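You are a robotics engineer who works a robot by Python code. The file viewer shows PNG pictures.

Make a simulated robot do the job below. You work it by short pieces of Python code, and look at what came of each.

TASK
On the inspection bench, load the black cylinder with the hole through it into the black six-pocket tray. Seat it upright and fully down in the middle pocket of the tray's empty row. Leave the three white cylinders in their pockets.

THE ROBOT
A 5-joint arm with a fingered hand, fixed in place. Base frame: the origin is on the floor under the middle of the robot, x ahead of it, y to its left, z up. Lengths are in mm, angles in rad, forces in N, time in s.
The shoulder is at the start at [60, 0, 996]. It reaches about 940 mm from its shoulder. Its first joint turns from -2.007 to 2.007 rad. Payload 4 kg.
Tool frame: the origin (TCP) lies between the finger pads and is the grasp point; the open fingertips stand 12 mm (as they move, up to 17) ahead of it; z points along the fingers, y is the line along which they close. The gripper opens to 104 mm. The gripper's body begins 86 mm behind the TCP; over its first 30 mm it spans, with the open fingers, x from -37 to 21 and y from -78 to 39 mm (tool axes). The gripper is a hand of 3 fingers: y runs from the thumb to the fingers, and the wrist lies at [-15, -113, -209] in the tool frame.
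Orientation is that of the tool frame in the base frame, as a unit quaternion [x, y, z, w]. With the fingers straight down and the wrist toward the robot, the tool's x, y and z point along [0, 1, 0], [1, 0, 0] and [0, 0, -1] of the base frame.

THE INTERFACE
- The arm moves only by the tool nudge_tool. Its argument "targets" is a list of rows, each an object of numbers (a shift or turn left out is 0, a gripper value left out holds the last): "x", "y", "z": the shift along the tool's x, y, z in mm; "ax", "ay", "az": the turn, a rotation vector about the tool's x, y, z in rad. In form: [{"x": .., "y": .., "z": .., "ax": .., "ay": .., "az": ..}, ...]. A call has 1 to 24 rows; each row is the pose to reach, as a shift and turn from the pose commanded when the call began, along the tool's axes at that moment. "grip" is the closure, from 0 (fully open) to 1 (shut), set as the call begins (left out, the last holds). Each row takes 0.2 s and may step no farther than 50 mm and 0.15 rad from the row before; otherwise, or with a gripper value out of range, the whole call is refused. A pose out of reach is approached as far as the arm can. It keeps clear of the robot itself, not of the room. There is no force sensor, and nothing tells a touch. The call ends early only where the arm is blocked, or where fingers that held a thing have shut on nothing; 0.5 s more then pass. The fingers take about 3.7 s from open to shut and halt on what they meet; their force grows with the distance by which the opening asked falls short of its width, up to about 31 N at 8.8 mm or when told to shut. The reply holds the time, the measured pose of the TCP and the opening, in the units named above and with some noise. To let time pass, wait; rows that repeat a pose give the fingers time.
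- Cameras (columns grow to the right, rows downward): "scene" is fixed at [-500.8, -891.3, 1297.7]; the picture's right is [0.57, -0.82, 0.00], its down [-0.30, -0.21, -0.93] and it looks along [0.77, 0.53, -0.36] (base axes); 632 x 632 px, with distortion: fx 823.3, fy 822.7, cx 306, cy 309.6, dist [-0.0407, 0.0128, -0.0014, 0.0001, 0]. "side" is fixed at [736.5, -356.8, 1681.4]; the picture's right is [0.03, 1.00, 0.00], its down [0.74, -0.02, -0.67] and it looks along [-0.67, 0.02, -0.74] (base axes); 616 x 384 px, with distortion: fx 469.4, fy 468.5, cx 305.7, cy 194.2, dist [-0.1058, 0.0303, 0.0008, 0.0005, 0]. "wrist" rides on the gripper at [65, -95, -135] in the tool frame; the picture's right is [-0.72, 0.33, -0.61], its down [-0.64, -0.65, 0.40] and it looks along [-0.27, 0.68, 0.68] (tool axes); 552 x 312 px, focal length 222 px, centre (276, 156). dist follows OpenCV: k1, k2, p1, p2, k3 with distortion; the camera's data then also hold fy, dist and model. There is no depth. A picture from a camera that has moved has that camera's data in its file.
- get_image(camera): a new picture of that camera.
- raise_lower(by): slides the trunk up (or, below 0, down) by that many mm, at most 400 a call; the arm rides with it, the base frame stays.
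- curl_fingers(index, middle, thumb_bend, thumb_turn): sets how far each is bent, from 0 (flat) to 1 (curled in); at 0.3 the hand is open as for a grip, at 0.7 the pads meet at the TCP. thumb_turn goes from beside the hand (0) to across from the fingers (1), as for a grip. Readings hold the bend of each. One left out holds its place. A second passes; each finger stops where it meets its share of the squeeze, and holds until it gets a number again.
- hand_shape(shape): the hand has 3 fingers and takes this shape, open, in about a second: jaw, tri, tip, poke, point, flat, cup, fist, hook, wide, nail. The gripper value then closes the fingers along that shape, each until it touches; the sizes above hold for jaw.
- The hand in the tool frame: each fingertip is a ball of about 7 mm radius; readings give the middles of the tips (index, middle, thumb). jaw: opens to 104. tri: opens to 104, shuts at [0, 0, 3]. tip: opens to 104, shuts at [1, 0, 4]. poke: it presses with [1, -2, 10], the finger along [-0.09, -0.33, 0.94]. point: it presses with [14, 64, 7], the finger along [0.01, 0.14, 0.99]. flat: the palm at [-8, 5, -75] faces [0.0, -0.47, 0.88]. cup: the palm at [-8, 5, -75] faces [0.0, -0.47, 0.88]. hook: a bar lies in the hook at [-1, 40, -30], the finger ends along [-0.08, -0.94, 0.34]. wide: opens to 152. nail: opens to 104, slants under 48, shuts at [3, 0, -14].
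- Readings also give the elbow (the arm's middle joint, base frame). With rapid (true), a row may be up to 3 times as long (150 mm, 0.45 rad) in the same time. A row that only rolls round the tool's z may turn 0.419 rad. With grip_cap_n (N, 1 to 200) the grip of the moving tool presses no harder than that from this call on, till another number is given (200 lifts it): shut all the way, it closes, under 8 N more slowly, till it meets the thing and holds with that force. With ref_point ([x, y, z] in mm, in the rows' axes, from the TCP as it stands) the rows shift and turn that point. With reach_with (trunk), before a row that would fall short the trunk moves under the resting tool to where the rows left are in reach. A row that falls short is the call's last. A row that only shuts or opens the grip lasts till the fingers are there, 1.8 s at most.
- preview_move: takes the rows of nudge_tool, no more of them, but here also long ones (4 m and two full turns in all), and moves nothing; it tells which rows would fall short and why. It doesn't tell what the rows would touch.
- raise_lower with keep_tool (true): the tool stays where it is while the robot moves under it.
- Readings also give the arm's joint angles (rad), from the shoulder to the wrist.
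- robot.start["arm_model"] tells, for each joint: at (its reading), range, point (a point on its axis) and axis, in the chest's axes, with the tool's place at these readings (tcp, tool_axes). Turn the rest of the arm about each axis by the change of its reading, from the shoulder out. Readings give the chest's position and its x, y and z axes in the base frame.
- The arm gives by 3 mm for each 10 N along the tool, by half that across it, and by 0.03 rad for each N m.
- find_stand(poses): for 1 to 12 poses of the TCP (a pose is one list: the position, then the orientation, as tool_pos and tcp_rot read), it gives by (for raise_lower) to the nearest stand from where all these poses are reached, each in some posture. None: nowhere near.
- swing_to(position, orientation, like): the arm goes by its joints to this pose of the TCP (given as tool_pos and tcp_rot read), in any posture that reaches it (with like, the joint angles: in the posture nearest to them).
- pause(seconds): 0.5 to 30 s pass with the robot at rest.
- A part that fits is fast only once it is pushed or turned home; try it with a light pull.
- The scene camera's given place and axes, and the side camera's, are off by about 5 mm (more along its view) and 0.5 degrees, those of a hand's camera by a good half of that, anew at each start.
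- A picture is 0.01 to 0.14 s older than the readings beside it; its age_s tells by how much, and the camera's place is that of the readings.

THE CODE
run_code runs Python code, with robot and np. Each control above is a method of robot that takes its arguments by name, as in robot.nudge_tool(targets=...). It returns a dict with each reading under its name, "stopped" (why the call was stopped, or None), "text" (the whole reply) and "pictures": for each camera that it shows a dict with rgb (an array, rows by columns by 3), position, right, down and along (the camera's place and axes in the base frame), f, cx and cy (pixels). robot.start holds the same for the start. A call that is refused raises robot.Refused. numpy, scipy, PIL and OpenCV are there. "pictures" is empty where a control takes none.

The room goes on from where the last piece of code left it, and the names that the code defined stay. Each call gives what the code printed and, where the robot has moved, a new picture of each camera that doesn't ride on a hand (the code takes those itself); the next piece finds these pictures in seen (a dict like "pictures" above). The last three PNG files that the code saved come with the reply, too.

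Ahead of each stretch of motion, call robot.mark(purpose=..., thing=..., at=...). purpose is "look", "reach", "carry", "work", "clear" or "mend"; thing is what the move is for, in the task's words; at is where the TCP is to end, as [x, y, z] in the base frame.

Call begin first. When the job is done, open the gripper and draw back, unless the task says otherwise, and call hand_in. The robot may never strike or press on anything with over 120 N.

Request:
begin()

```text
The code runs in /workdir/runs/start0.
clock: 0.0
tool_pos: [296.6, 13.6, 956.7]
tcp_rot: [0.675, 0.674, -0.212, -0.211]
grip_width: 103.5
shape: jaw
bend: [0.3, 0.3, 0.3, 0.97]
fingertips: [[5.8, 57.5, 3.4], [-11.1, 58.6, 3.9], [-0.4, -58.7, 1.8]]
joint angles: [0.0, -0.304, 0.0, 2.375, 0.0, 1.033, 0.0]
elbow: [-8.5, 1.3, 1334.1]
trunk travel left (down, up): [-509.0, 481.0]
chest position: [0.4, 0.5, 997.1]
chest axes: [[1.0, 0.0, 0.0], [0.0, 1.0, -0.0001], [0.0, 0.0001, 1.0]]
at 0 s; pictures: scene, side
```

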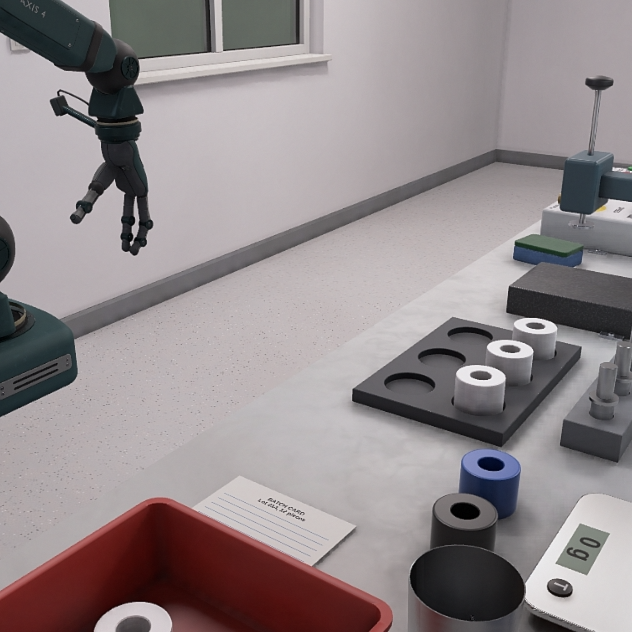

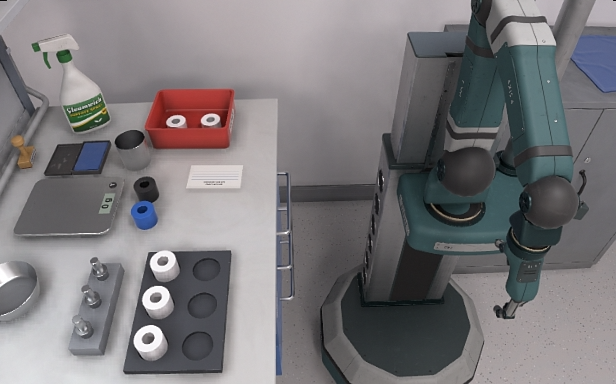

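```python
import cv2, json
from PIL import Image
s=robot.start
for k,v in s.items():
    if k not in('pictures','text'): print(k,v)
for c,p in s['pictures'].items():
    print(c,{k:v for k,v in p.items() if k!='rgb'},p['rgb'].shape)
def crop(p,box,k,name):
    im=Image.fromarray(p['rgb'] if isinstance(p,dict) else p).crop(box)
    im=im.resize((im.width*k,im.height*k),Image.BICUBIC); im.save(name)
crop(s['pictures']['side'],(90,110,260,384),5,'a.png')
crop(s['pictures']['scene'],(340,300,632,632),4,'b.png')
w=robot.get_image(camera='wrist')
print(w.keys())
Image.fromarray(w['pictures']['wrist']['rgb']).save('w.png')
print({k:v for k,v in w['pictures']['wrist'].items() if k!='rgb'})
```

```text
stopped None
clock 0.0
tool_pos [296.6, 13.6, 956.7]
tcp_rot [0.675, 0.674, -0.212, -0.211]
grip_width 103.5
shape jaw
bend [0.3, 0.3, 0.3, 0.97]
fingertips [[5.8, 57.5, 3.4], [-11.1, 58.6, 3.9], [-0.4, -58.7, 1.8]]
joint angles [0.0, -0.304, 0.0, 2.375, 0.0, 1.033, 0.0]
elbow [-8.5, 1.3, 1334.1]
trunk travel left (down, up) [-509.0, 481.0]
chest position [0.4, 0.5, 997.1]
chest axes [[1.0, 0.0, 0.0], [0.0, 1.0, -0.0001], [0.0, 0.0001, 1.0]]
arm_model {'at': [0.00087, -0.30281, 0.0, 2.37487, 0.0, 1.03289, 0.0], 'range': [[-1.95477, 1.95477], [-0.31416, 2.70526], [0.0, 0.0], [0.03491, 2.56563], [0.0, 0.0], [-2.00713, 2.00713], [-3.00197, 3.00197]], 'point': [[60.0, -0.1, -99.9], [60.0, -0.1, 0.1], [29.6, -0.1, 97.2], [-5.5, 0.0, 335.1], [111.9, -0.1, 313.4], [323.4, -0.3, 197.5], [326.0, -0.3, 127.5]], 'axis': [[0.0, 0.0001, -1.0], [0.0009, 1.0, 0.0001], [0.0, 0.0, 0.0], [0.0009, 1.0, 0.0001], [0.0, 0.0, 0.0], [0.0009, 1.0, 0.0001], [0.0366, 0.0, -0.9993]], 'slides': [False, False, False, False, False, False, False], 'tcp': [296.8, 14.8, -39.0], 'tool_axes': [[0.0009, 1.0, 0.0001],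 [0.8201, -0.0007, -0.5722], [-0.5722, 0.0006, -0.8201]]}
scene {'position': array([-500.8, -891.3, 1297.7]), 'right': array([ 0.5654, -0.8248,  0.    ]), 'down': array([-0.3007, -0.2062, -0.9312]), 'along': array([ 0.768 ,  0.5265, -0.3646]), 'f': 823.3, 'cx': 306.0, 'cy': 309.6, 'fy': 822.7, 'dist': array([-0.0407,  0.0128, -0.0014,  0.0001,  0.    ]), 'model': 'radial', 'age_s': 0.094} (632, 632, 3)
wrist {'position': array([ 296.5,   78. , 1121.7]), 'right': array([ 0.6168, -0.72  ,  0.3183]), 'down': array([-0.7677, -0.6396,  0.0409]), 'along': array([ 0.1741, -0.2696, -0.9471]), 'f': 222.3, 'cx': 276.0, 'cy': 156.0, 'age_s': 0.043} (312, 552, 3)
side {'position': array([ 736.5, -356.8, 1681.4]), 'right': array([0.031 , 0.9995, 0.    ]), 'down': array([ 0.7416, -0.023 , -0.6704]), 'along': array([-0.6701,  0.0208, -0.742 ]), 'f': 469.4, 'cx': 305.7, 'cy': 194.2, 'fy': 468.5, 'dist': array([-0.1058,  0.0303,  0.0008,  0.0005,  0.    ]), 'model': 'radial', 'age_s': 0.062} (384, 616, 3)
dict_keys(['stopped', 'text', 'taken', 'pictures'])
{'position': array([ 296.5,   78. , 1121.7]), 'right': array([ 0.6168, -0.72  ,  0.3183]), 'down': array([-0.7677, -0.6396,  0.0409]), 'along': array([ 0.1741, -0.2696, -0.9471]), 'f': 222.3, 'cx': 276.0, 'cy': 156.0, 'age_s': 0.043}
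at 0 s; pictures: a.png, b.png, w.png
```

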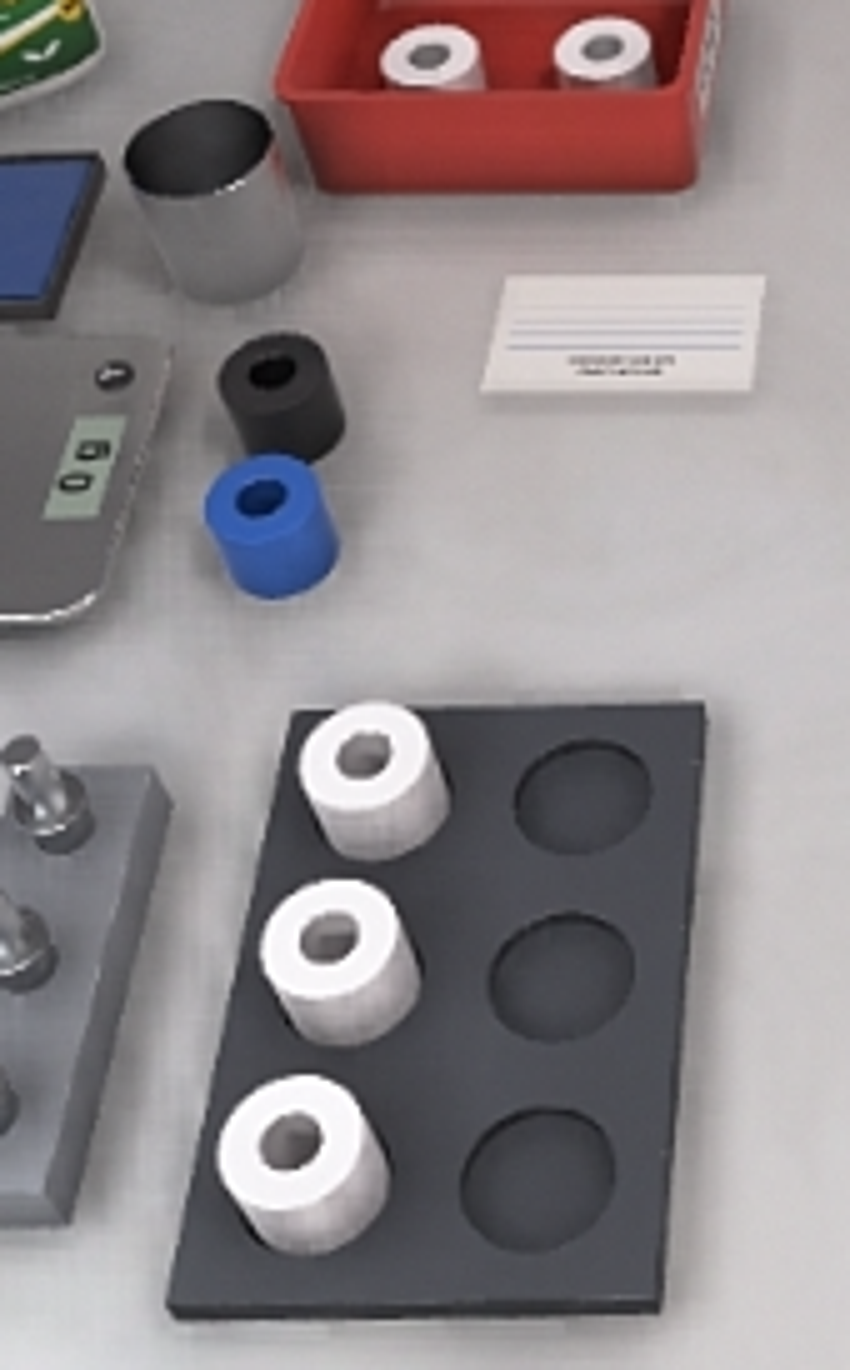

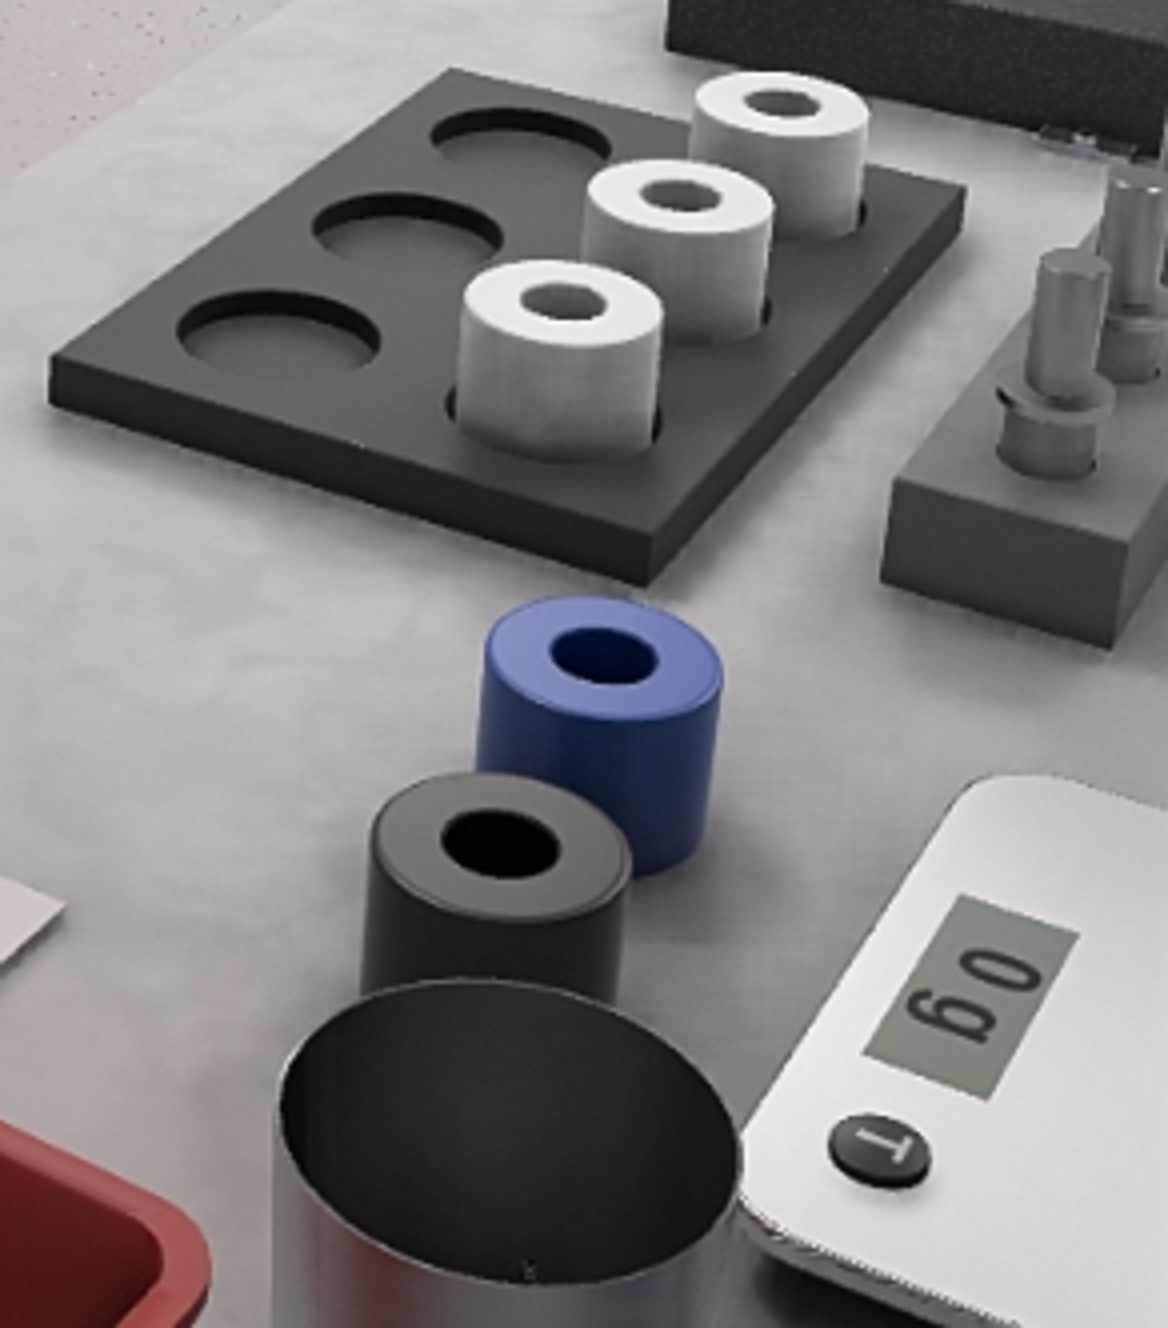

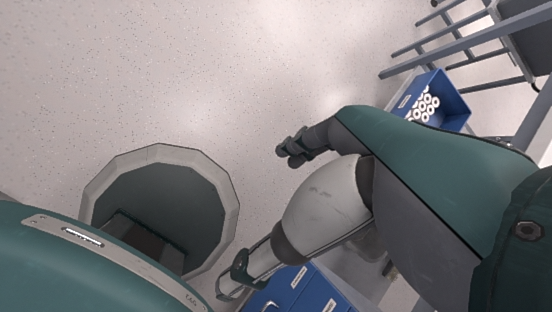

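```python
from scipy.spatial.transform import Rotation as Rot
from scipy.optimize import least_squares
def KD(p):
    K=np.array([[p['f'],0,p['cx']],[0,p.get('fy',p['f']),p['cy']],[0,0,1.]])
    return K,np.array(p.get('dist',np.zeros(5)),float)
def Rc(p):
    M=np.array([p['right'],p['down'],p['along']],float)
    u,_,vt=np.linalg.svd(M); return u@vt
def ray(p,uv):
    K,D=KD(p)
    n=cv2.undistortPoints(np.array([[uv]],float),K,D)[0,0]
    d=Rc(p).T@np.array([n[0],n[1],1]); return np.array(p['position'],float),d/np.linalg.norm(d)
def proj(p,X):
    K,D=KD(p); X=np.atleast_2d(X).astype(float)
    Y=(X-p['position'])@Rc(p).T
    return cv2.projectPoints(Y,np.zeros(3),np.zeros(3),K,D)[0][:,0]
def tri(obs):
    A=np.zeros((3,3));b=np.zeros(3);rs=[]
    for p,uv in obs:
        o,d=ray(p,uv);M=np.eye(3)-np.outer(d,d);A+=M;b+=M@o;rs.append((o,M))
    X=np.linalg.solve(A,b)
    return X,[np.linalg.norm(M@(X-o)) for o,M in rs]
def onz(p,uv,z):
    o,d=ray(p,uv);return o+d*(z-o[2])/d[2]
SC=s['pictures']['scene'];SI=s['pictures']['side']
a=lambda u,v:((u+.5)/5-.5+90,(v+.5)/5-.5+110)
b=lambda u,v:((u+.5)/4-.5+340,(v+.5)/4-.5+300)
pts={'black':(a(272,373),b(500,844)),'blue':(a(261,497),b(604,655)),'w1':(a(365,753),b(563,300)),'w2':(a(328,936),b(681,195)),'w3':(a(292,1140),b(782,102)),
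'p1':(a(583,796),b(279,333)),'p2':(a(562,976),b(408,231)),'p3':(a(538,1178),b(521,141)),
'c_near_robot_back':(a(705,703),b(51,355)),'c2':(a(294,712),b(651,537)),'c3':(a(167,1303),b(966,185)),'c4':(a(661,1298),b(451,68)),'cup':(a(200,146),b(510,1132)),'T':(a(114,373),b(880,1147))}
for k,(u1,u2) in pts.items():
    X,r=tri([(SI,u1),(SC,u2)]);print(k,X.round(1),np.round(r,1))
X,r=tri([(SI,a(481,393)),(SC,b(66,906))]);print('card',X,r)
X,r=tri([(SI,a(753,391)),(SC,(240,476))]);print('card',X,r)
```

```text
black [   8.4 -694.9  923. ] [3.7 3.7]
blue [  82.8 -684.8  923.5] [3.4 3.4]
w1 [ 221.8 -614.3  931.9] [3. 3.]
w2 [ 302.  -614.6  931.7] [3.2 3.2]
w3 [ 382.  -613.7  931.7] [2.8 2.8]
p1 [ 222.  -534.8  899.9] [3. 3.]
p2 [ 302.  -534.4  899.8] [2.9 2.9]
p3 [ 382.2 -534.2  899.9] [3. 3.]
c_near_robot_back [ 177.3 -489.9  898.9] [2.9 2.9]
c2 [ 178.  -658.9  898.3] [3.1 3.1]
c3 [ 427.1 -657.8  899.8] [2.8 2.8]
c4 [ 426.6 -488.5  899. ] [1.7 1.7]
cup [-108.1 -745.6  958. ] [2.9 2.9]
T [ -11.9 -778.7  903.8] [3.6 3.6]
card [ -11.70529072 -610.07695819  885.51720427] [np.float64(3.4491207376844413), np.float64(3.4491207376844506)]
card [  -8.30737133 -483.87602787  885.89327514] [np.float64(2.2302370052505136), np.float64(2.230237005250438)]
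at 0 s; pictures: none, as the robot has not moved
```

```python
def avg(cam,n=6):
    ps=[robot.get_image(camera=cam)['pictures'][cam] for i in range(n)]
    p=dict(ps[-1]);p['fl']=np.mean([q['rgb'].astype(float) for q in ps],0);p['rgb']=p['fl'].round().astype(np.uint8)
    for k in('position','right','down','along'):p[k]=np.mean([q[k] for q in ps],0)
    return p
SC0=avg('scene');SI0=avg('side')
def view(p,box,k,name,curves=(),pts=(),gamma=1.0):
    im=p['rgb']
    if gamma!=1: im=(255*(p.get('fl',im)/255.)**gamma).clip(0,255).astype(np.uint8)
    im=np.array(Image.fromarray(im).crop(box).resize(((box[2]-box[0])*k,(box[3]-box[1])*k),Image.BICUBIC))
    f=lambda uv:(np.array(uv)-box[:2]+.5)*k-.5
    for c in curves:
        cv2.polylines(im,[(f(c)*16).round().astype(np.int32)],False,(0,255,0),1,cv2.LINE_AA,4)
    for q in pts:
        cv2.circle(im,tuple(int(v) for v in (f(q)*16).round()),32,(255,0,0),-1,cv2.LINE_AA,4)
    Image.fromarray(im).save(name)
def pose(r): return np.array(r['tool_pos']),Rot.from_quat(r['tcp_rot']).as_matrix()
def tips(r):
    P,R=pose(r);return P+np.array(r['fingertips'])@R.T
view(SC0,(30,60,190,280),5,'a.png',pts=proj(SC0,tips(s)),gamma=.7)
view(SI0,(470,230,570,340),8,'b.png',pts=proj(SI0,tips(s)),gamma=.7)
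view(SI0,(0,60,300,384),4,'c.png')
```

```text
at 0 s; pictures: a.png, b.png, c.png
```

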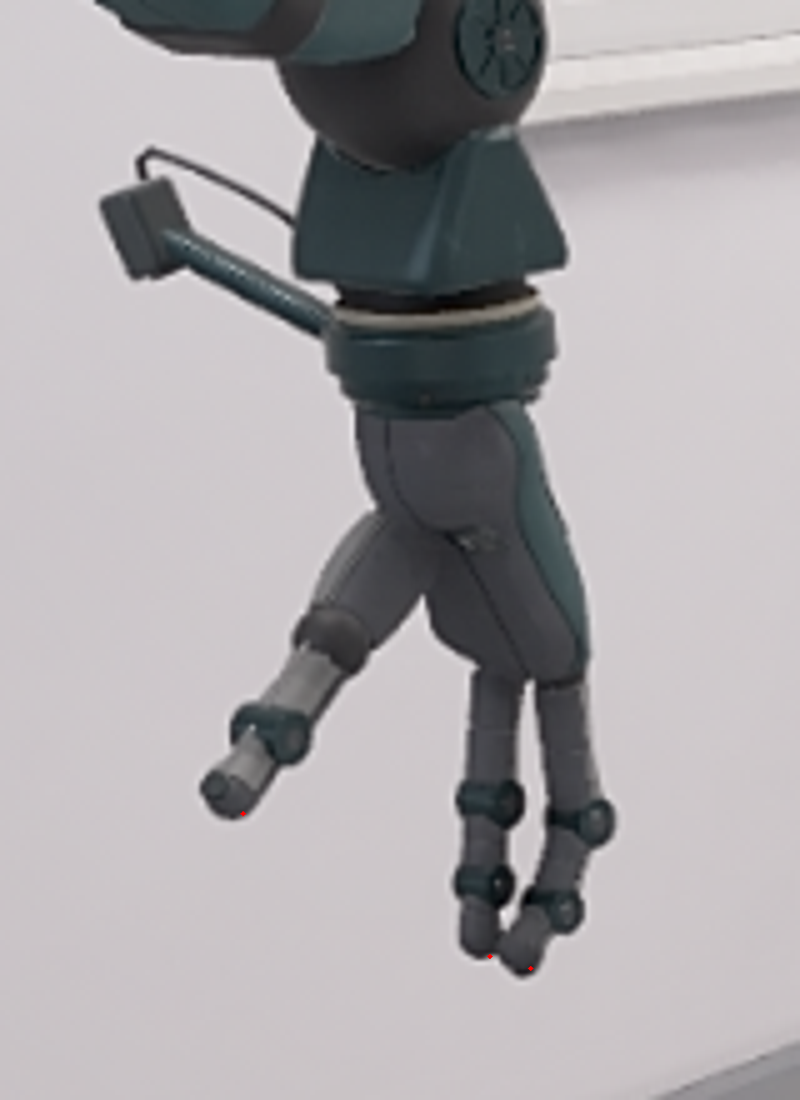

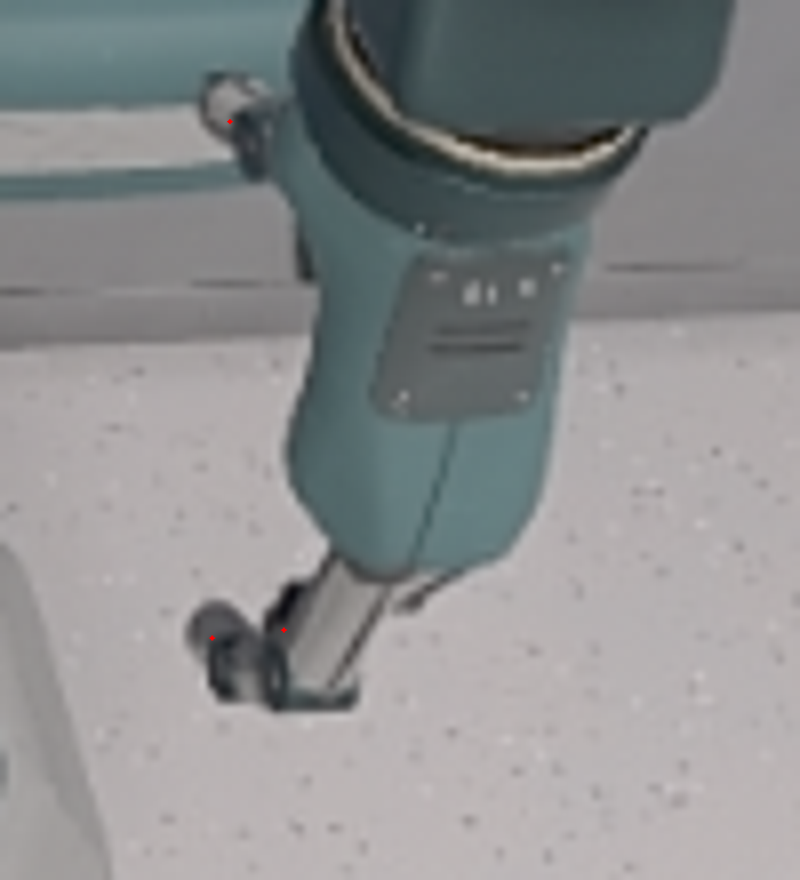

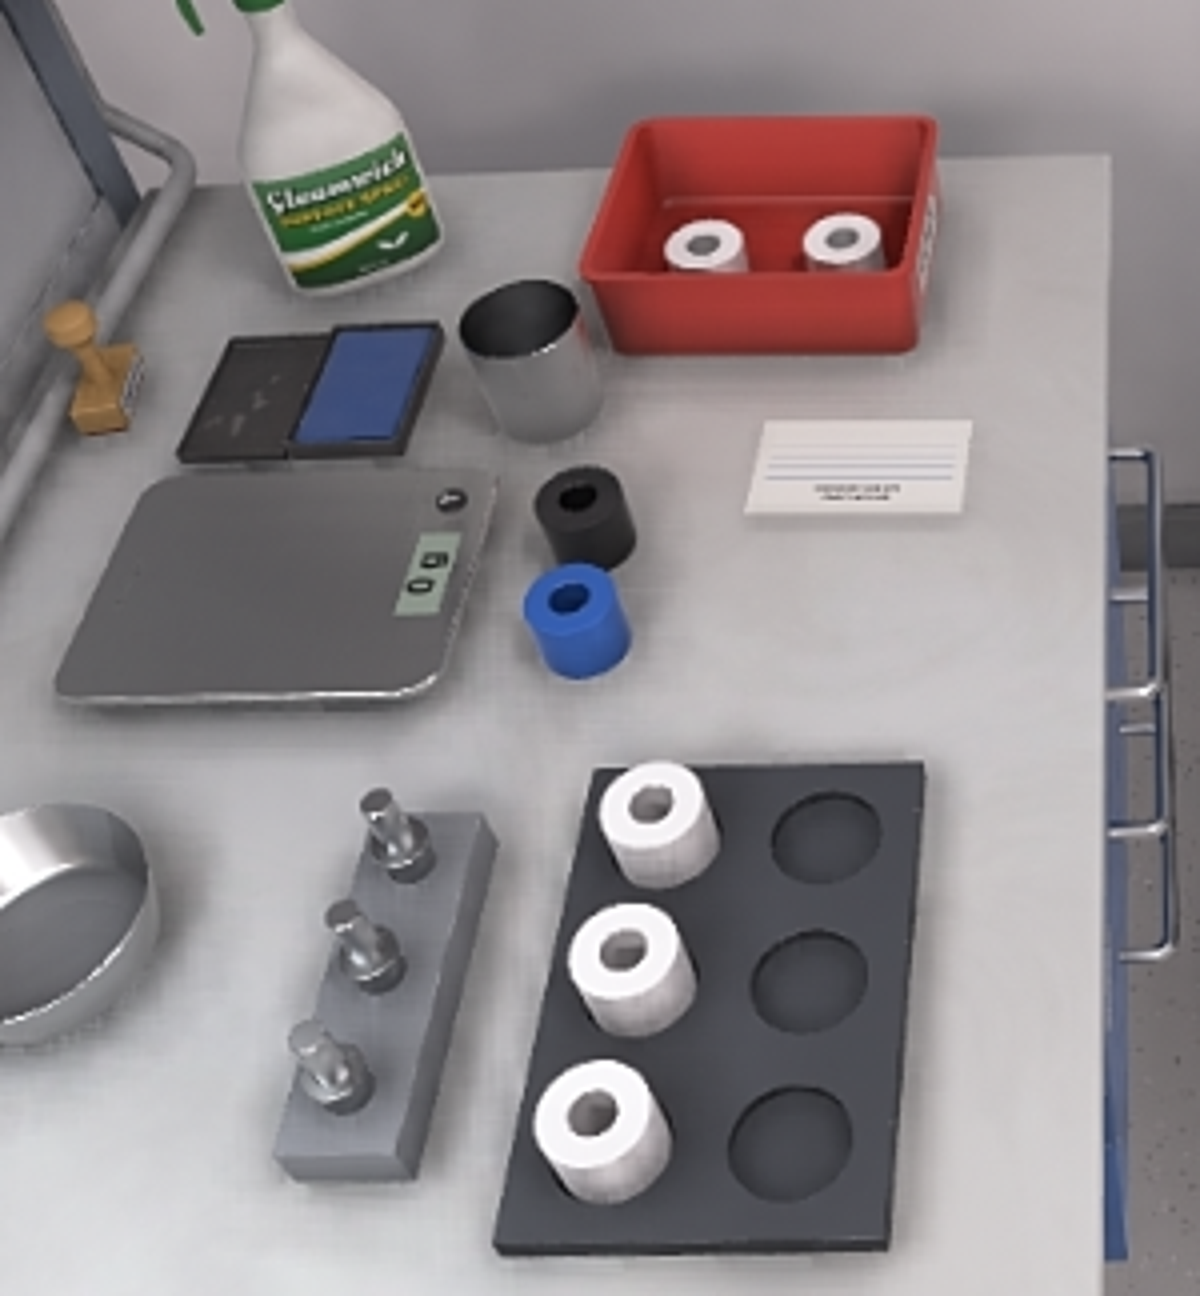

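```python
from scipy.ndimage import map_coordinates, gaussian_filter
def circ(c,r,t0=0,t1=2*np.pi,n=90):
    t=np.linspace(t0,t1,n);return np.c_[c[0]+r*np.cos(t),c[1]+r*np.sin(t),np.full(n,c[2])]
def edges(p,uv,w=2.0,gam=.7):
    im=255*(p.get('fl',p['rgb']).astype(float)/255)**gam
    tg=np.gradient(uv,axis=0);tg/=np.linalg.norm(tg,axis=1)[:,None];nr=np.c_[tg[:,1],-tg[:,0]]
    ds=np.arange(-w-.5,w+.51,.1)
    Q=uv[:,None]+nr[:,None]*ds[None,:,None]
    x0,y0=np.maximum(np.floor(Q.reshape(-1,2).min(0)-8),0).astype(int);x1,y1=(Q.reshape(-1,2).max(0)+8).astype(int)
    V=np.stack([map_coordinates(gaussian_filter(im[y0:y1,x0:x1,c],.5),[Q[...,1]-y0,Q[...,0]-x0],order=3,mode='nearest') for c in range(3)],-1)
    G=np.linalg.norm(V[:,10:]-V[:,:-10],axis=-1);i=G.argmax(1)
    ok=(i>0)&(i<G.shape[1]-1)
    return uv+nr*ds[5:-5][i][:,None],G.max(1)*ok
def fitc(p,c,r,t0=0,t1=2*np.pi,fixr=False,thr=4,ws=(2,1.3,1.)):
    c=np.array(c,float)
    for w in ws:
        e,g=edges(p,proj(p,circ(c,r,t0,t1)),w);e=e[g>thr]
        def res(x):
            C=proj(p,circ([x[0],x[1],c[2]],r if fixr else x[2],n=721))
            tg=np.gradient(C,axis=0);tg/=np.linalg.norm(tg,axis=1)[:,None]
            i=np.linalg.norm(e[:,None]-C[None],axis=2).argmin(1);d=e-C[i]
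            return d[:,0]*tg[i,1]-d[:,1]*tg[i,0]
        o=least_squares(res,[c[0],c[1],r],loss='soft_l1',f_scale=.15,diff_step=None);c[:2]=o.x[:2]
        if not fixr:r=o.x[2]
    return c,r,np.std(o.fun),len(e)
zs={'black':923,'blue':923.5,'w1':932,'w2':932,'w3':932,'p1':899.5,'p2':899.5,'p3':899.5}
OB={};cv={0:[],1:[]}
for k,z in zs.items():
    OB[k]=[]
    for j,p in enumerate((SI0,SC0)):
        c0=onz(p,pts[k][j],z)
        c,r,sd,n=fitc(p,c0,27 if k[0]=='p' else 25);cv[j].append(proj(p,circ(c,r)))
        t=f'{k} {j} {c.round(1)} r {r:.2f} sd {sd:.2f} n {n}'
        if k[0]!='p':
            c2,r2,sd,n=fitc(p,c0,10.5);cv[j].append(proj(p,circ(c2,r2)));t+=f' | hole {c2.round(1)} r {r2:.2f} sd {sd:.2f}';c=(c+c2)/2
        print(t);OB[k].append(proj(p,c)[0])
view(SI0,(110,165,240,384),6,'a.png',cv[0],gamma=.7);view(SC0,(370,305,570,555),5,'b.png',cv[1],gamma=.7)
```

```text
black 0 [   9.6 -698.3  923. ] r 24.83 sd 0.20 n 82 | hole [   9.3 -698.4  923. ] r 10.25 sd 0.19
black 1 [   6.5 -691.7  923. ] r 24.69 sd 0.23 n 85 | hole [   7.  -691.4  923. ] r 11.20 sd 0.16
blue 0 [  84.6 -687.7  923.5] r 25.05 sd 0.23 n 86 | hole [  84.1 -688.1  923.5] r 10.65 sd 0.12
blue 1 [  80.5 -681.8  923.5] r 24.63 sd 0.28 n 79 | hole [  80.9 -681.7  923.5] r 11.09 sd 0.12
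w1 0 [ 224.  -617.5  932. ] r 25.08 sd 0.18 n 87 | hole [ 223.9 -617.5  932. ] r 10.75 sd 0.15
w1 1 [ 219.2 -612.2  932. ] r 24.77 sd 0.14 n 89 | hole [ 219.3 -612.1  932. ] r 10.70 sd 0.15
w2 0 [ 303.7 -617.1  932. ] r 25.06 sd 0.20 n 88 | hole [ 303.7 -617.1  932. ] r 10.80 sd 0.08
w2 1 [ 299. -612.  932.] r 24.76 sd 0.13 n 89 | hole [ 298.9 -612.1  932. ] r 10.64 sd 0.12
w3 0 [ 383.4 -616.9  932. ] r 25.06 sd 0.17 n 86 | hole [ 383.5 -616.8  932. ] r 10.68 sd 0.10
w3 1 [ 378.6 -611.9  932. ] r 24.72 sd 0.18 n 89 | hole [ 378.4 -612.   932. ] r 10.56 sd 0.15
p1 0 [ 223.3 -537.8  899.5] r 27.37 sd 0.12 n 90
p1 1 [ 220.8 -531.8  899.5] r 27.41 sd 0.12 n 77
p2 0 [ 303.1 -537.3  899.5] r 27.48 sd 0.15 n 90
p2 1 [ 300.7 -531.5  899.5] r 27.31 sd 0.11 n 79
p3 0 [ 383.2 -537.1  899.5] r 27.59 sd 0.14 n 90
p3 1 [ 380.6 -531.3  899.5] r 27.37 sd 0.18 n 82
at 0 s; pictures: a.png, b.png
```

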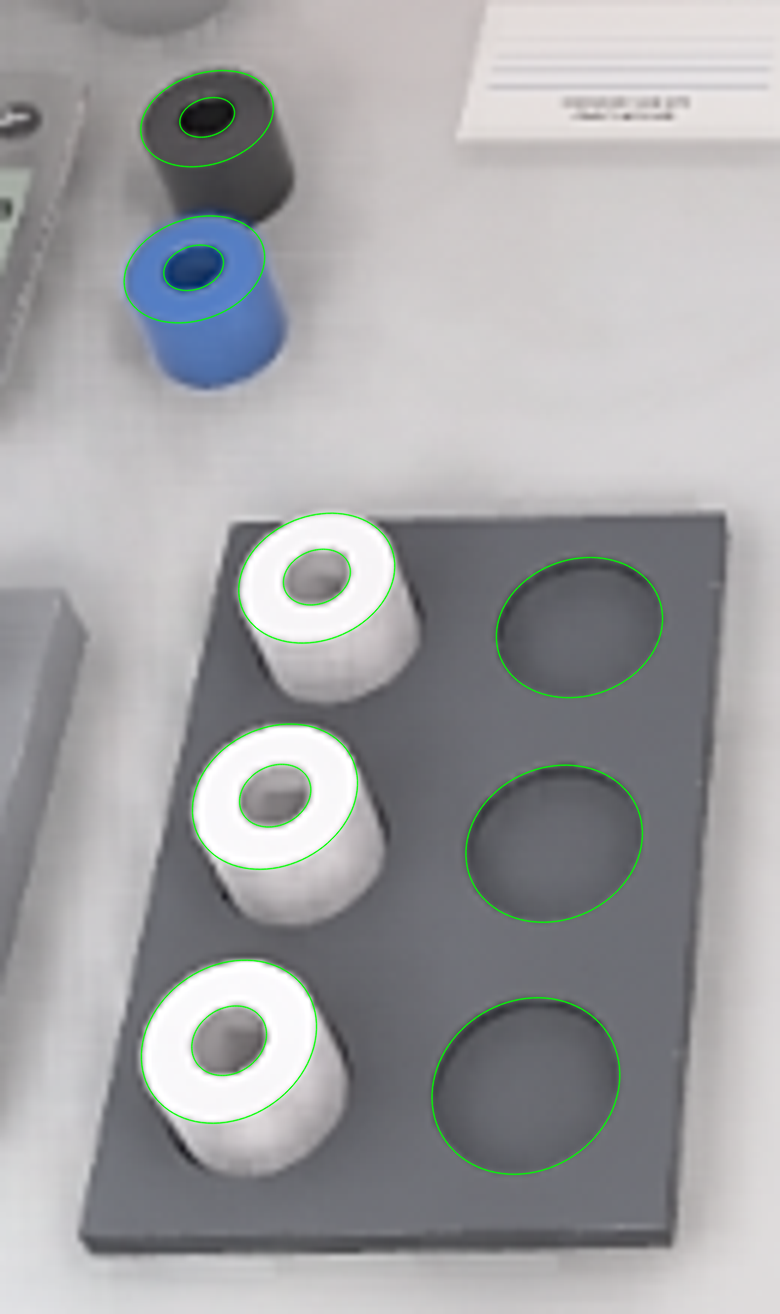

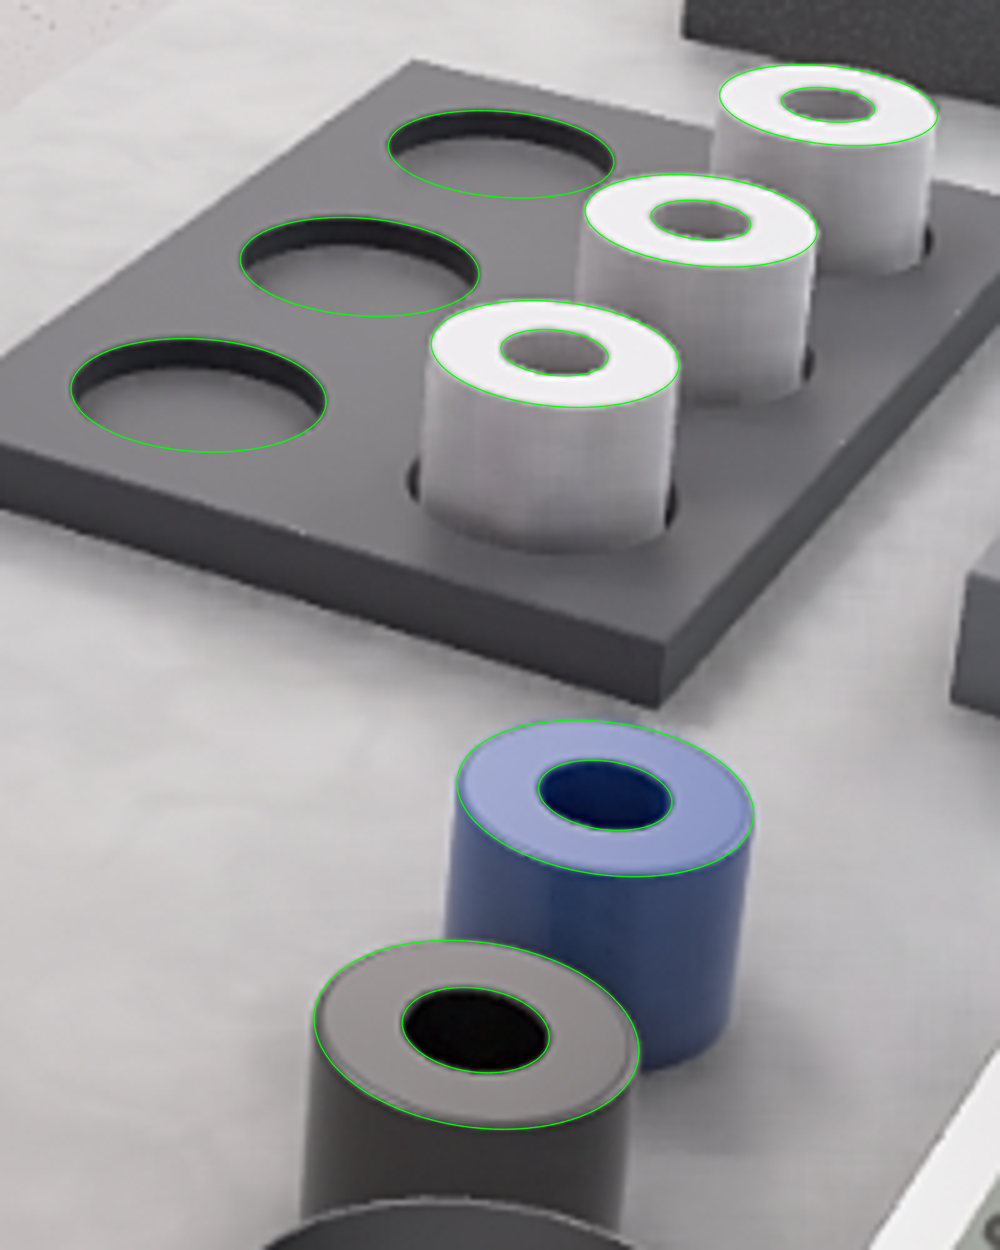

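```python
def corr(p,x):
    q=dict(p);M=Rc(p)@Rot.from_rotvec(np.array(x[3:6])*1e-3).as_matrix().T
    q['position']=np.array(p['position'])+x[:3];q['right'],q['down'],q['along']=M;return q
px=lambda u,v,box,k:((u+.5)/k-.5+box[0],(v+.5)/k-.5+box[1])
T0=tips(s)
KN=[(1,T0[2],px(229,794,(30,60),5),.7),(1,T0[0],px(483,936,(30,60),5),.7),(1,T0[1],px(523,953,(30,60),5),.7),(0,T0[1],px(215,628,(470,230),8),.7),(0,T0[2],px(227,100,(470,230),8),.7)]
names=list(OB)
def BA():
    def un(x):
        zz={'b':x[12],'w':x[13],'p':x[14]}
        return [corr(SI0,x[:6]),corr(SC0,x[6:12])],{k:np.r_[x[15+2*i:17+2*i],zz[k[0]]] for i,k in enumerate(names)}
    def res(x):
        C,P=un(x);r=[x[:3]/4,x[3:6]/6,x[6:9]/4,x[9:12]/6]
        for k in names:
            for j in(0,1): r.append((proj(C[j],P[k])[0]-OB[k][j])/.15)
        for j,X,uv,sd in KN: r.append((proj(C[j],X)[0]-uv)/sd)
        return np.concatenate(r)
    x0=np.r_[np.zeros(12),923,932,899.5,np.concatenate([onz(SI0,OB[k][0],zs[k])[:2] for k in names])]
    o=least_squares(res,x0);C,P=un(o.x);sd=np.sqrt(np.diag(np.linalg.inv(o.jac.T@o.jac)))
    print(o.x[:12].round(1),'sd',sd[12:].round(1));print(o.fun.round(1))
    for k in P:print(k,P[k].round(1))
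    return o.x,C,P
XB,CC,PP=BA()
for k in('cup','T','c2'):print(k,tri([(CC[0],pts[k][0]),(CC[1],pts[k][1])]))
print('card',tri([(CC[0],a(481,393)),(CC[1],b(66,906))]))
zT=tri([(CC[0],pts['T'][0]),(CC[1],pts['T'][1])])[0][2]
print('scale edge',onz(CC[1],b(745,1130),zT-2),onz(CC[1],b(960,795),zT-2))
AM=s['arm_model']
def fk(q,chest):
    P=np.array(AM['tcp']);R=np.array(AM['tool_axes']).T;pts_=[np.array(v,float) for v in AM['point']]
    for i in range(6,-1,-1):
        ax=np.array(AM['axis'][i])
        if not ax.any():continue
        M=Rot.from_rotvec(ax/np.linalg.norm(ax)*(q[i]-AM['at'][i])).as_matrix();o=np.array(AM['point'][i])
        P=o+M@(P-o);R=M@R
        for j in range(i+1,7):pts_[j]=o+M@(pts_[j]-o)
    return P+chest,R,np.array(pts_)+chest
def ikdown(X,chest=np.array([0,0,996.]),zdir=(0,0,-1)):
    def q7(x):return [x[0],x[1],0,x[2],0,x[3],x[4]]
    def res(x):
        P,R,_=fk(q7(x),chest);return np.r_[P-X,300*(R[:,2]-zdir)]
    o=least_squares(res,[-np.arctan2(X[1],X[0]-60),.5,1.5,.5,0]);P,R,J=fk(q7(o.x),chest)
    return np.array(q7(o.x)),Rot.from_matrix(R).as_matrix(),J,o.cost
for X in (PP['black']+[0,0,-15],PP['black']+[0,0,70],PP['p2']+[0,0,18],PP['p2']+[0,0,100]):
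    q,R,J,c=ikdown(X);print(X.round(),q.round(3),R[:,1].round(3),J[3].round(),J[5].round(),c)
```

```text
[-1.2  2.8 -5.2 -2.6  0.2 -3.1 -0.5 -2.9 -1.9 -2.4  1.  -0.5] sd [2.  1.9 1.7 2.4 2.  2.4 1.9 2.  1.7 1.9 1.7 1.9 1.7 1.7 1.5 1.7 1.5 1.7
 1.5]
[-0.3  0.7 -1.3 -0.4  0.  -0.5 -0.1 -0.7 -0.5 -0.4  0.2 -0.1 -0.  -0.3
  0.  -0.1 -0.2  0.3 -0.1  0.1  0.1  0.   0.   0.1 -0.2  0.1 -0.1  0.1
 -0.2 -0.  -0.1 -0.1  0.2 -0.1  0.1 -0.   0.   0.1 -0.   0.2  0.5 -0.2
  0.4 -0.1  1.   0.1 -1.   0.6 -0.8 -0.8 -0.7 -0.4 -0.   1.2]
black [   7.3 -695.1  919.2]
blue [  82.  -685.1  919.2]
w1 [ 221.5 -615.1  927.2]
w2 [ 301.4 -615.1  927.2]
w3 [ 381.1 -615.1  927.2]
p1 [ 221.6 -535.2  895.2]
p2 [ 301.4 -535.1  895.2]
p3 [ 381.4 -535.   895.2]
cup (array([-109.1693569 , -745.53383896,  954.17282776]), [np.float64(0.9479790017939485), np.float64(0.9479790017939412)])
T (array([ -13.5868922 , -779.21365545,  900.0811587 ]), [np.float64(0.12683090921690052), np.float64(0.12683090921706858)])
c2 (array([ 176.9466596 , -659.55229466,  894.28733683]), [np.float64(0.3437981814786147), np.float64(0.3437981814785723)])
card (array([ -11.96567176, -609.9521276 ,  881.16344709]), [np.float64(0.0034375093572503873), np.float64(0.0034375093572135674)])
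scale edge [ -20.15337368 -757.00817552  898.0811587 ] [ 105.68021687 -756.71002881  898.0811587 ]
[   7. -695.  904.] [1.668 0.699 0.    1.315 0.    0.482 0.   ] [-0.097 -0.995  0.   ] [  36. -246. 1232.] [   3. -581. 1113.] 5.843137707066742e-06
[   7. -695.  989.] [1.668 0.631 0.    1.185 0.    0.68  0.   ] [-0.097 -0.995  0.   ] [  38. -229. 1248.] [   3. -581. 1198.] 5.84313770729446e-06
[ 301. -535.  913.] [ 1.173  0.385  0.     1.801  0.     0.31  -0.   ] [ 0.388 -0.922  0.   ] [ 123. -150. 1296.] [ 244. -436. 1122.] 5.843137707636039e-06
[ 301. -535.  995.] [ 1.173  0.29   0.     1.688  0.     0.518 -0.   ] [ 0.388 -0.922  0.   ] [ 112. -123. 1311.] [ 244. -436. 1204.] 5.843137707408323e-06
at 0 s; pictures: none, as the robot has not moved
```

```python
def rows_from(P0,R0,poses):
    out=[]
    for P,R in poses:
        d=R0.T@(P-P0);w=Rot.from_matrix(R0.T@R).as_rotvec()
        out.append(dict(zip(('x','y','z','ax','ay','az'),map(float,np.r_[d,w]))))
    return out
def bez(cp,t):
    cp=np.array(cp,float)
    while len(cp)>1:cp=cp[:-1]*(1-t)+cp[1:]*t
    return cp[0]
def prof(n,a=3,b=4):
    v=np.ones(n);v[:a]=np.arange(1,a+1)/(a+1);v[n-b:]=np.arange(b,0,-1)/(b+1);return np.cumsum(v)/v.sum()
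def steps(P0,R0,poses):
    L=[(P0,R0)]+poses
    return np.array([[np.linalg.norm(q[0]-p[0]),Rot.from_matrix(p[1].T@q[1]).magnitude()] for p,q in zip(L,L[1:])])
P0,R0=pose(s)
Rg=ikdown(PP['black'])[1]
G=np.r_[PP['black'][:2],0]+Rg[:,0]*1.3;G[2]=958
cp=[P0,[400,-130,1010],[G[0]+60,G[1]+130,1075],[G[0],G[1],1040],G]
tilt0=np.arccos(-R0[2,2])
def pp(t):
    X=bez(cp,t);u=min(t/.7,1);tl=tilt0*(1-(3*u*u-2*u**3))
    rr=np.hypot(X[0]-60,X[1]);an=np.arctan2(X[1],X[0]-60)-np.arcsin(14.5/rr)
    y=np.array([np.cos(an),np.sin(an),0]);x=np.array([-np.sin(an),np.cos(an),0]);z=np.array([0,0,-1.])
    return X,np.c_[x,y*np.cos(tl)+z*np.sin(tl),z*np.cos(tl)-y*np.sin(tl)]
def sample(f,n,a=3,b=4):
    ts=np.linspace(0,1,401);L=[f(t) for t in ts];st=steps(*L[0],L[1:]);c=np.r_[0,np.cumsum(np.maximum(st[:,0]/50,st[:,1]/.15))]
    return [f(t) for t in np.interp(prof(n,a,b)*c[-1],c,ts)]
path=sample(pp,24,2,4)
for (P,R),st in zip(path,steps(P0,R0,path)):print(P.round(),st.round(3))
rows=rows_from(P0,R0,path)
print(robot.preview_move(targets=rows)['text'])
```

```text
[303.   4. 960.] [12.347  0.044]
[311. -18. 967.] [23.522  0.083]
[315. -50. 976.] [34.074  0.124]
[313. -83. 984.] [33.836  0.124]
[ 306. -116.  991.] [34.198  0.124]
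[ 297. -149.  998.] [35.064  0.124]
[ 286. -183. 1004.] [36.506  0.124]
[ 272. -219. 1010.] [38.643  0.124]
[ 256. -256. 1016.] [41.082  0.123]
[ 238. -293. 1021.] [41.412  0.113]
[ 219. -330. 1025.] [41.412  0.103]
[ 200. -366. 1029.] [41.413  0.094]
[ 180. -402. 1032.] [41.413  0.085]
[ 160. -438. 1034.] [41.413  0.078]
[ 139. -474. 1036.] [41.412  0.07 ]
[ 118. -510. 1036.] [41.412  0.063]
[  97. -545. 1035.] [41.41   0.055]
[  75. -581. 1032.] [41.409  0.046]
[  54. -616. 1026.] [4.1401e+01 3.6000e-02]
[  34. -650. 1015.] [4.1369e+01 3.0000e-02]
[  19. -676. 1000.] [3.3015e+01 1.9000e-02]
[  11. -690.  982.] [2.4649e+01 1.0000e-02]
[   9. -695.  966.] [1.648e+01 3.000e-03]
[   9. -695.  958.] [8.276 0.   ]
every row is in reach
fingertips at the last pose, as now bent (base frame): [[9.0, -752.0, 955.0], [-8.0, -752.0, 954.0], [14.0, -635.0, 956.0]]
at 0 s; pictures: scene, side
```

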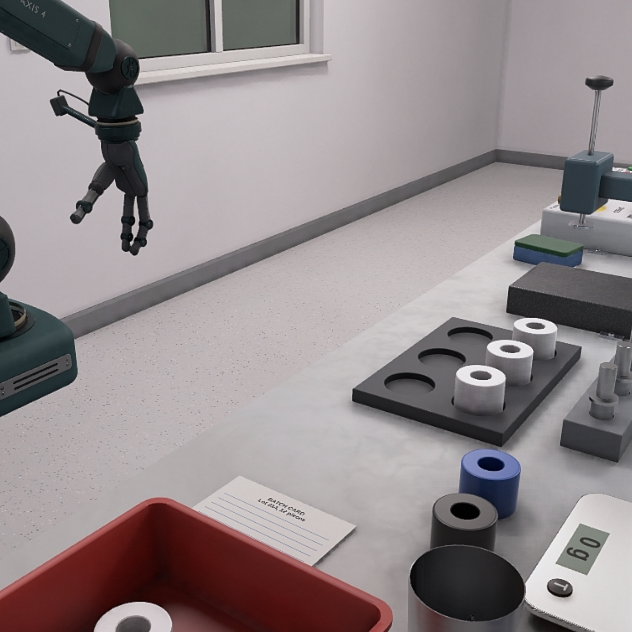

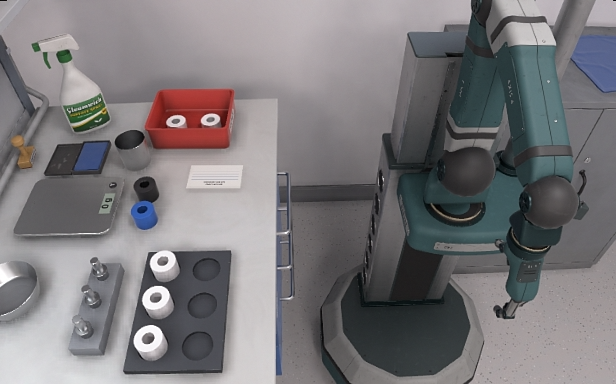

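```python
robot.mark(purpose='reach',thing='black cylinder with the hole through it',at=[float(G[0]),float(G[1]),911.])
r=robot.nudge_tool(targets=rows,grip=0.24);print(r['text'])
CMD=path[-1];r1=r
SC1=avg('scene');SI1=avg('side');W1=avg('wrist')
c0=corr(SI1,XB[:6]);c1=corr(SC1,XB[6:12])
view(c1,(380,330,560,550),5,'a.png',pts=proj(c1,tips(r)),gamma=.7)
view(c0,(90,110,210,230),8,'b.png',pts=proj(c0,tips(r)),gamma=.7)
view(W1,(0,0,552,312),3,'c.png',[proj(W1,circ(PP[k],25)) for k in('black','blue')],pts=proj(W1,tips(r)),gamma=.8)
```

```text
clock: 5.2
tool_pos: [9.9, -693.2, 957.9]
tcp_rot: [0.999, -0.046, 0.001, -0.002]
grip_width: 78.8
shape: jaw
bend: [0.39, 0.4, 0.4, 0.99]
fingertips: [[5.8, 47.1, 3.9], [-11.0, 45.9, 3.7], [-0.4, -46.8, 3.3]]
joint angles: [1.665, 0.644, 0.0, 1.25, 0.0, 0.604, -0.002]
elbow: [36.8, -231.8, 1244.5]
joints allow a turn about the tool's z of: [0.0, 0.0]
trunk travel left (down, up): [-509.0, 481.0]
chest position: [0.4, 0.2, 997.1]
chest axes: [[1.0, 0.0, 0.0], [0.0, 1.0, 0.0002], [0.0, -0.0002, 1.0]]
at 6 s; pictures: scene, side, a.png, b.png, c.png
```

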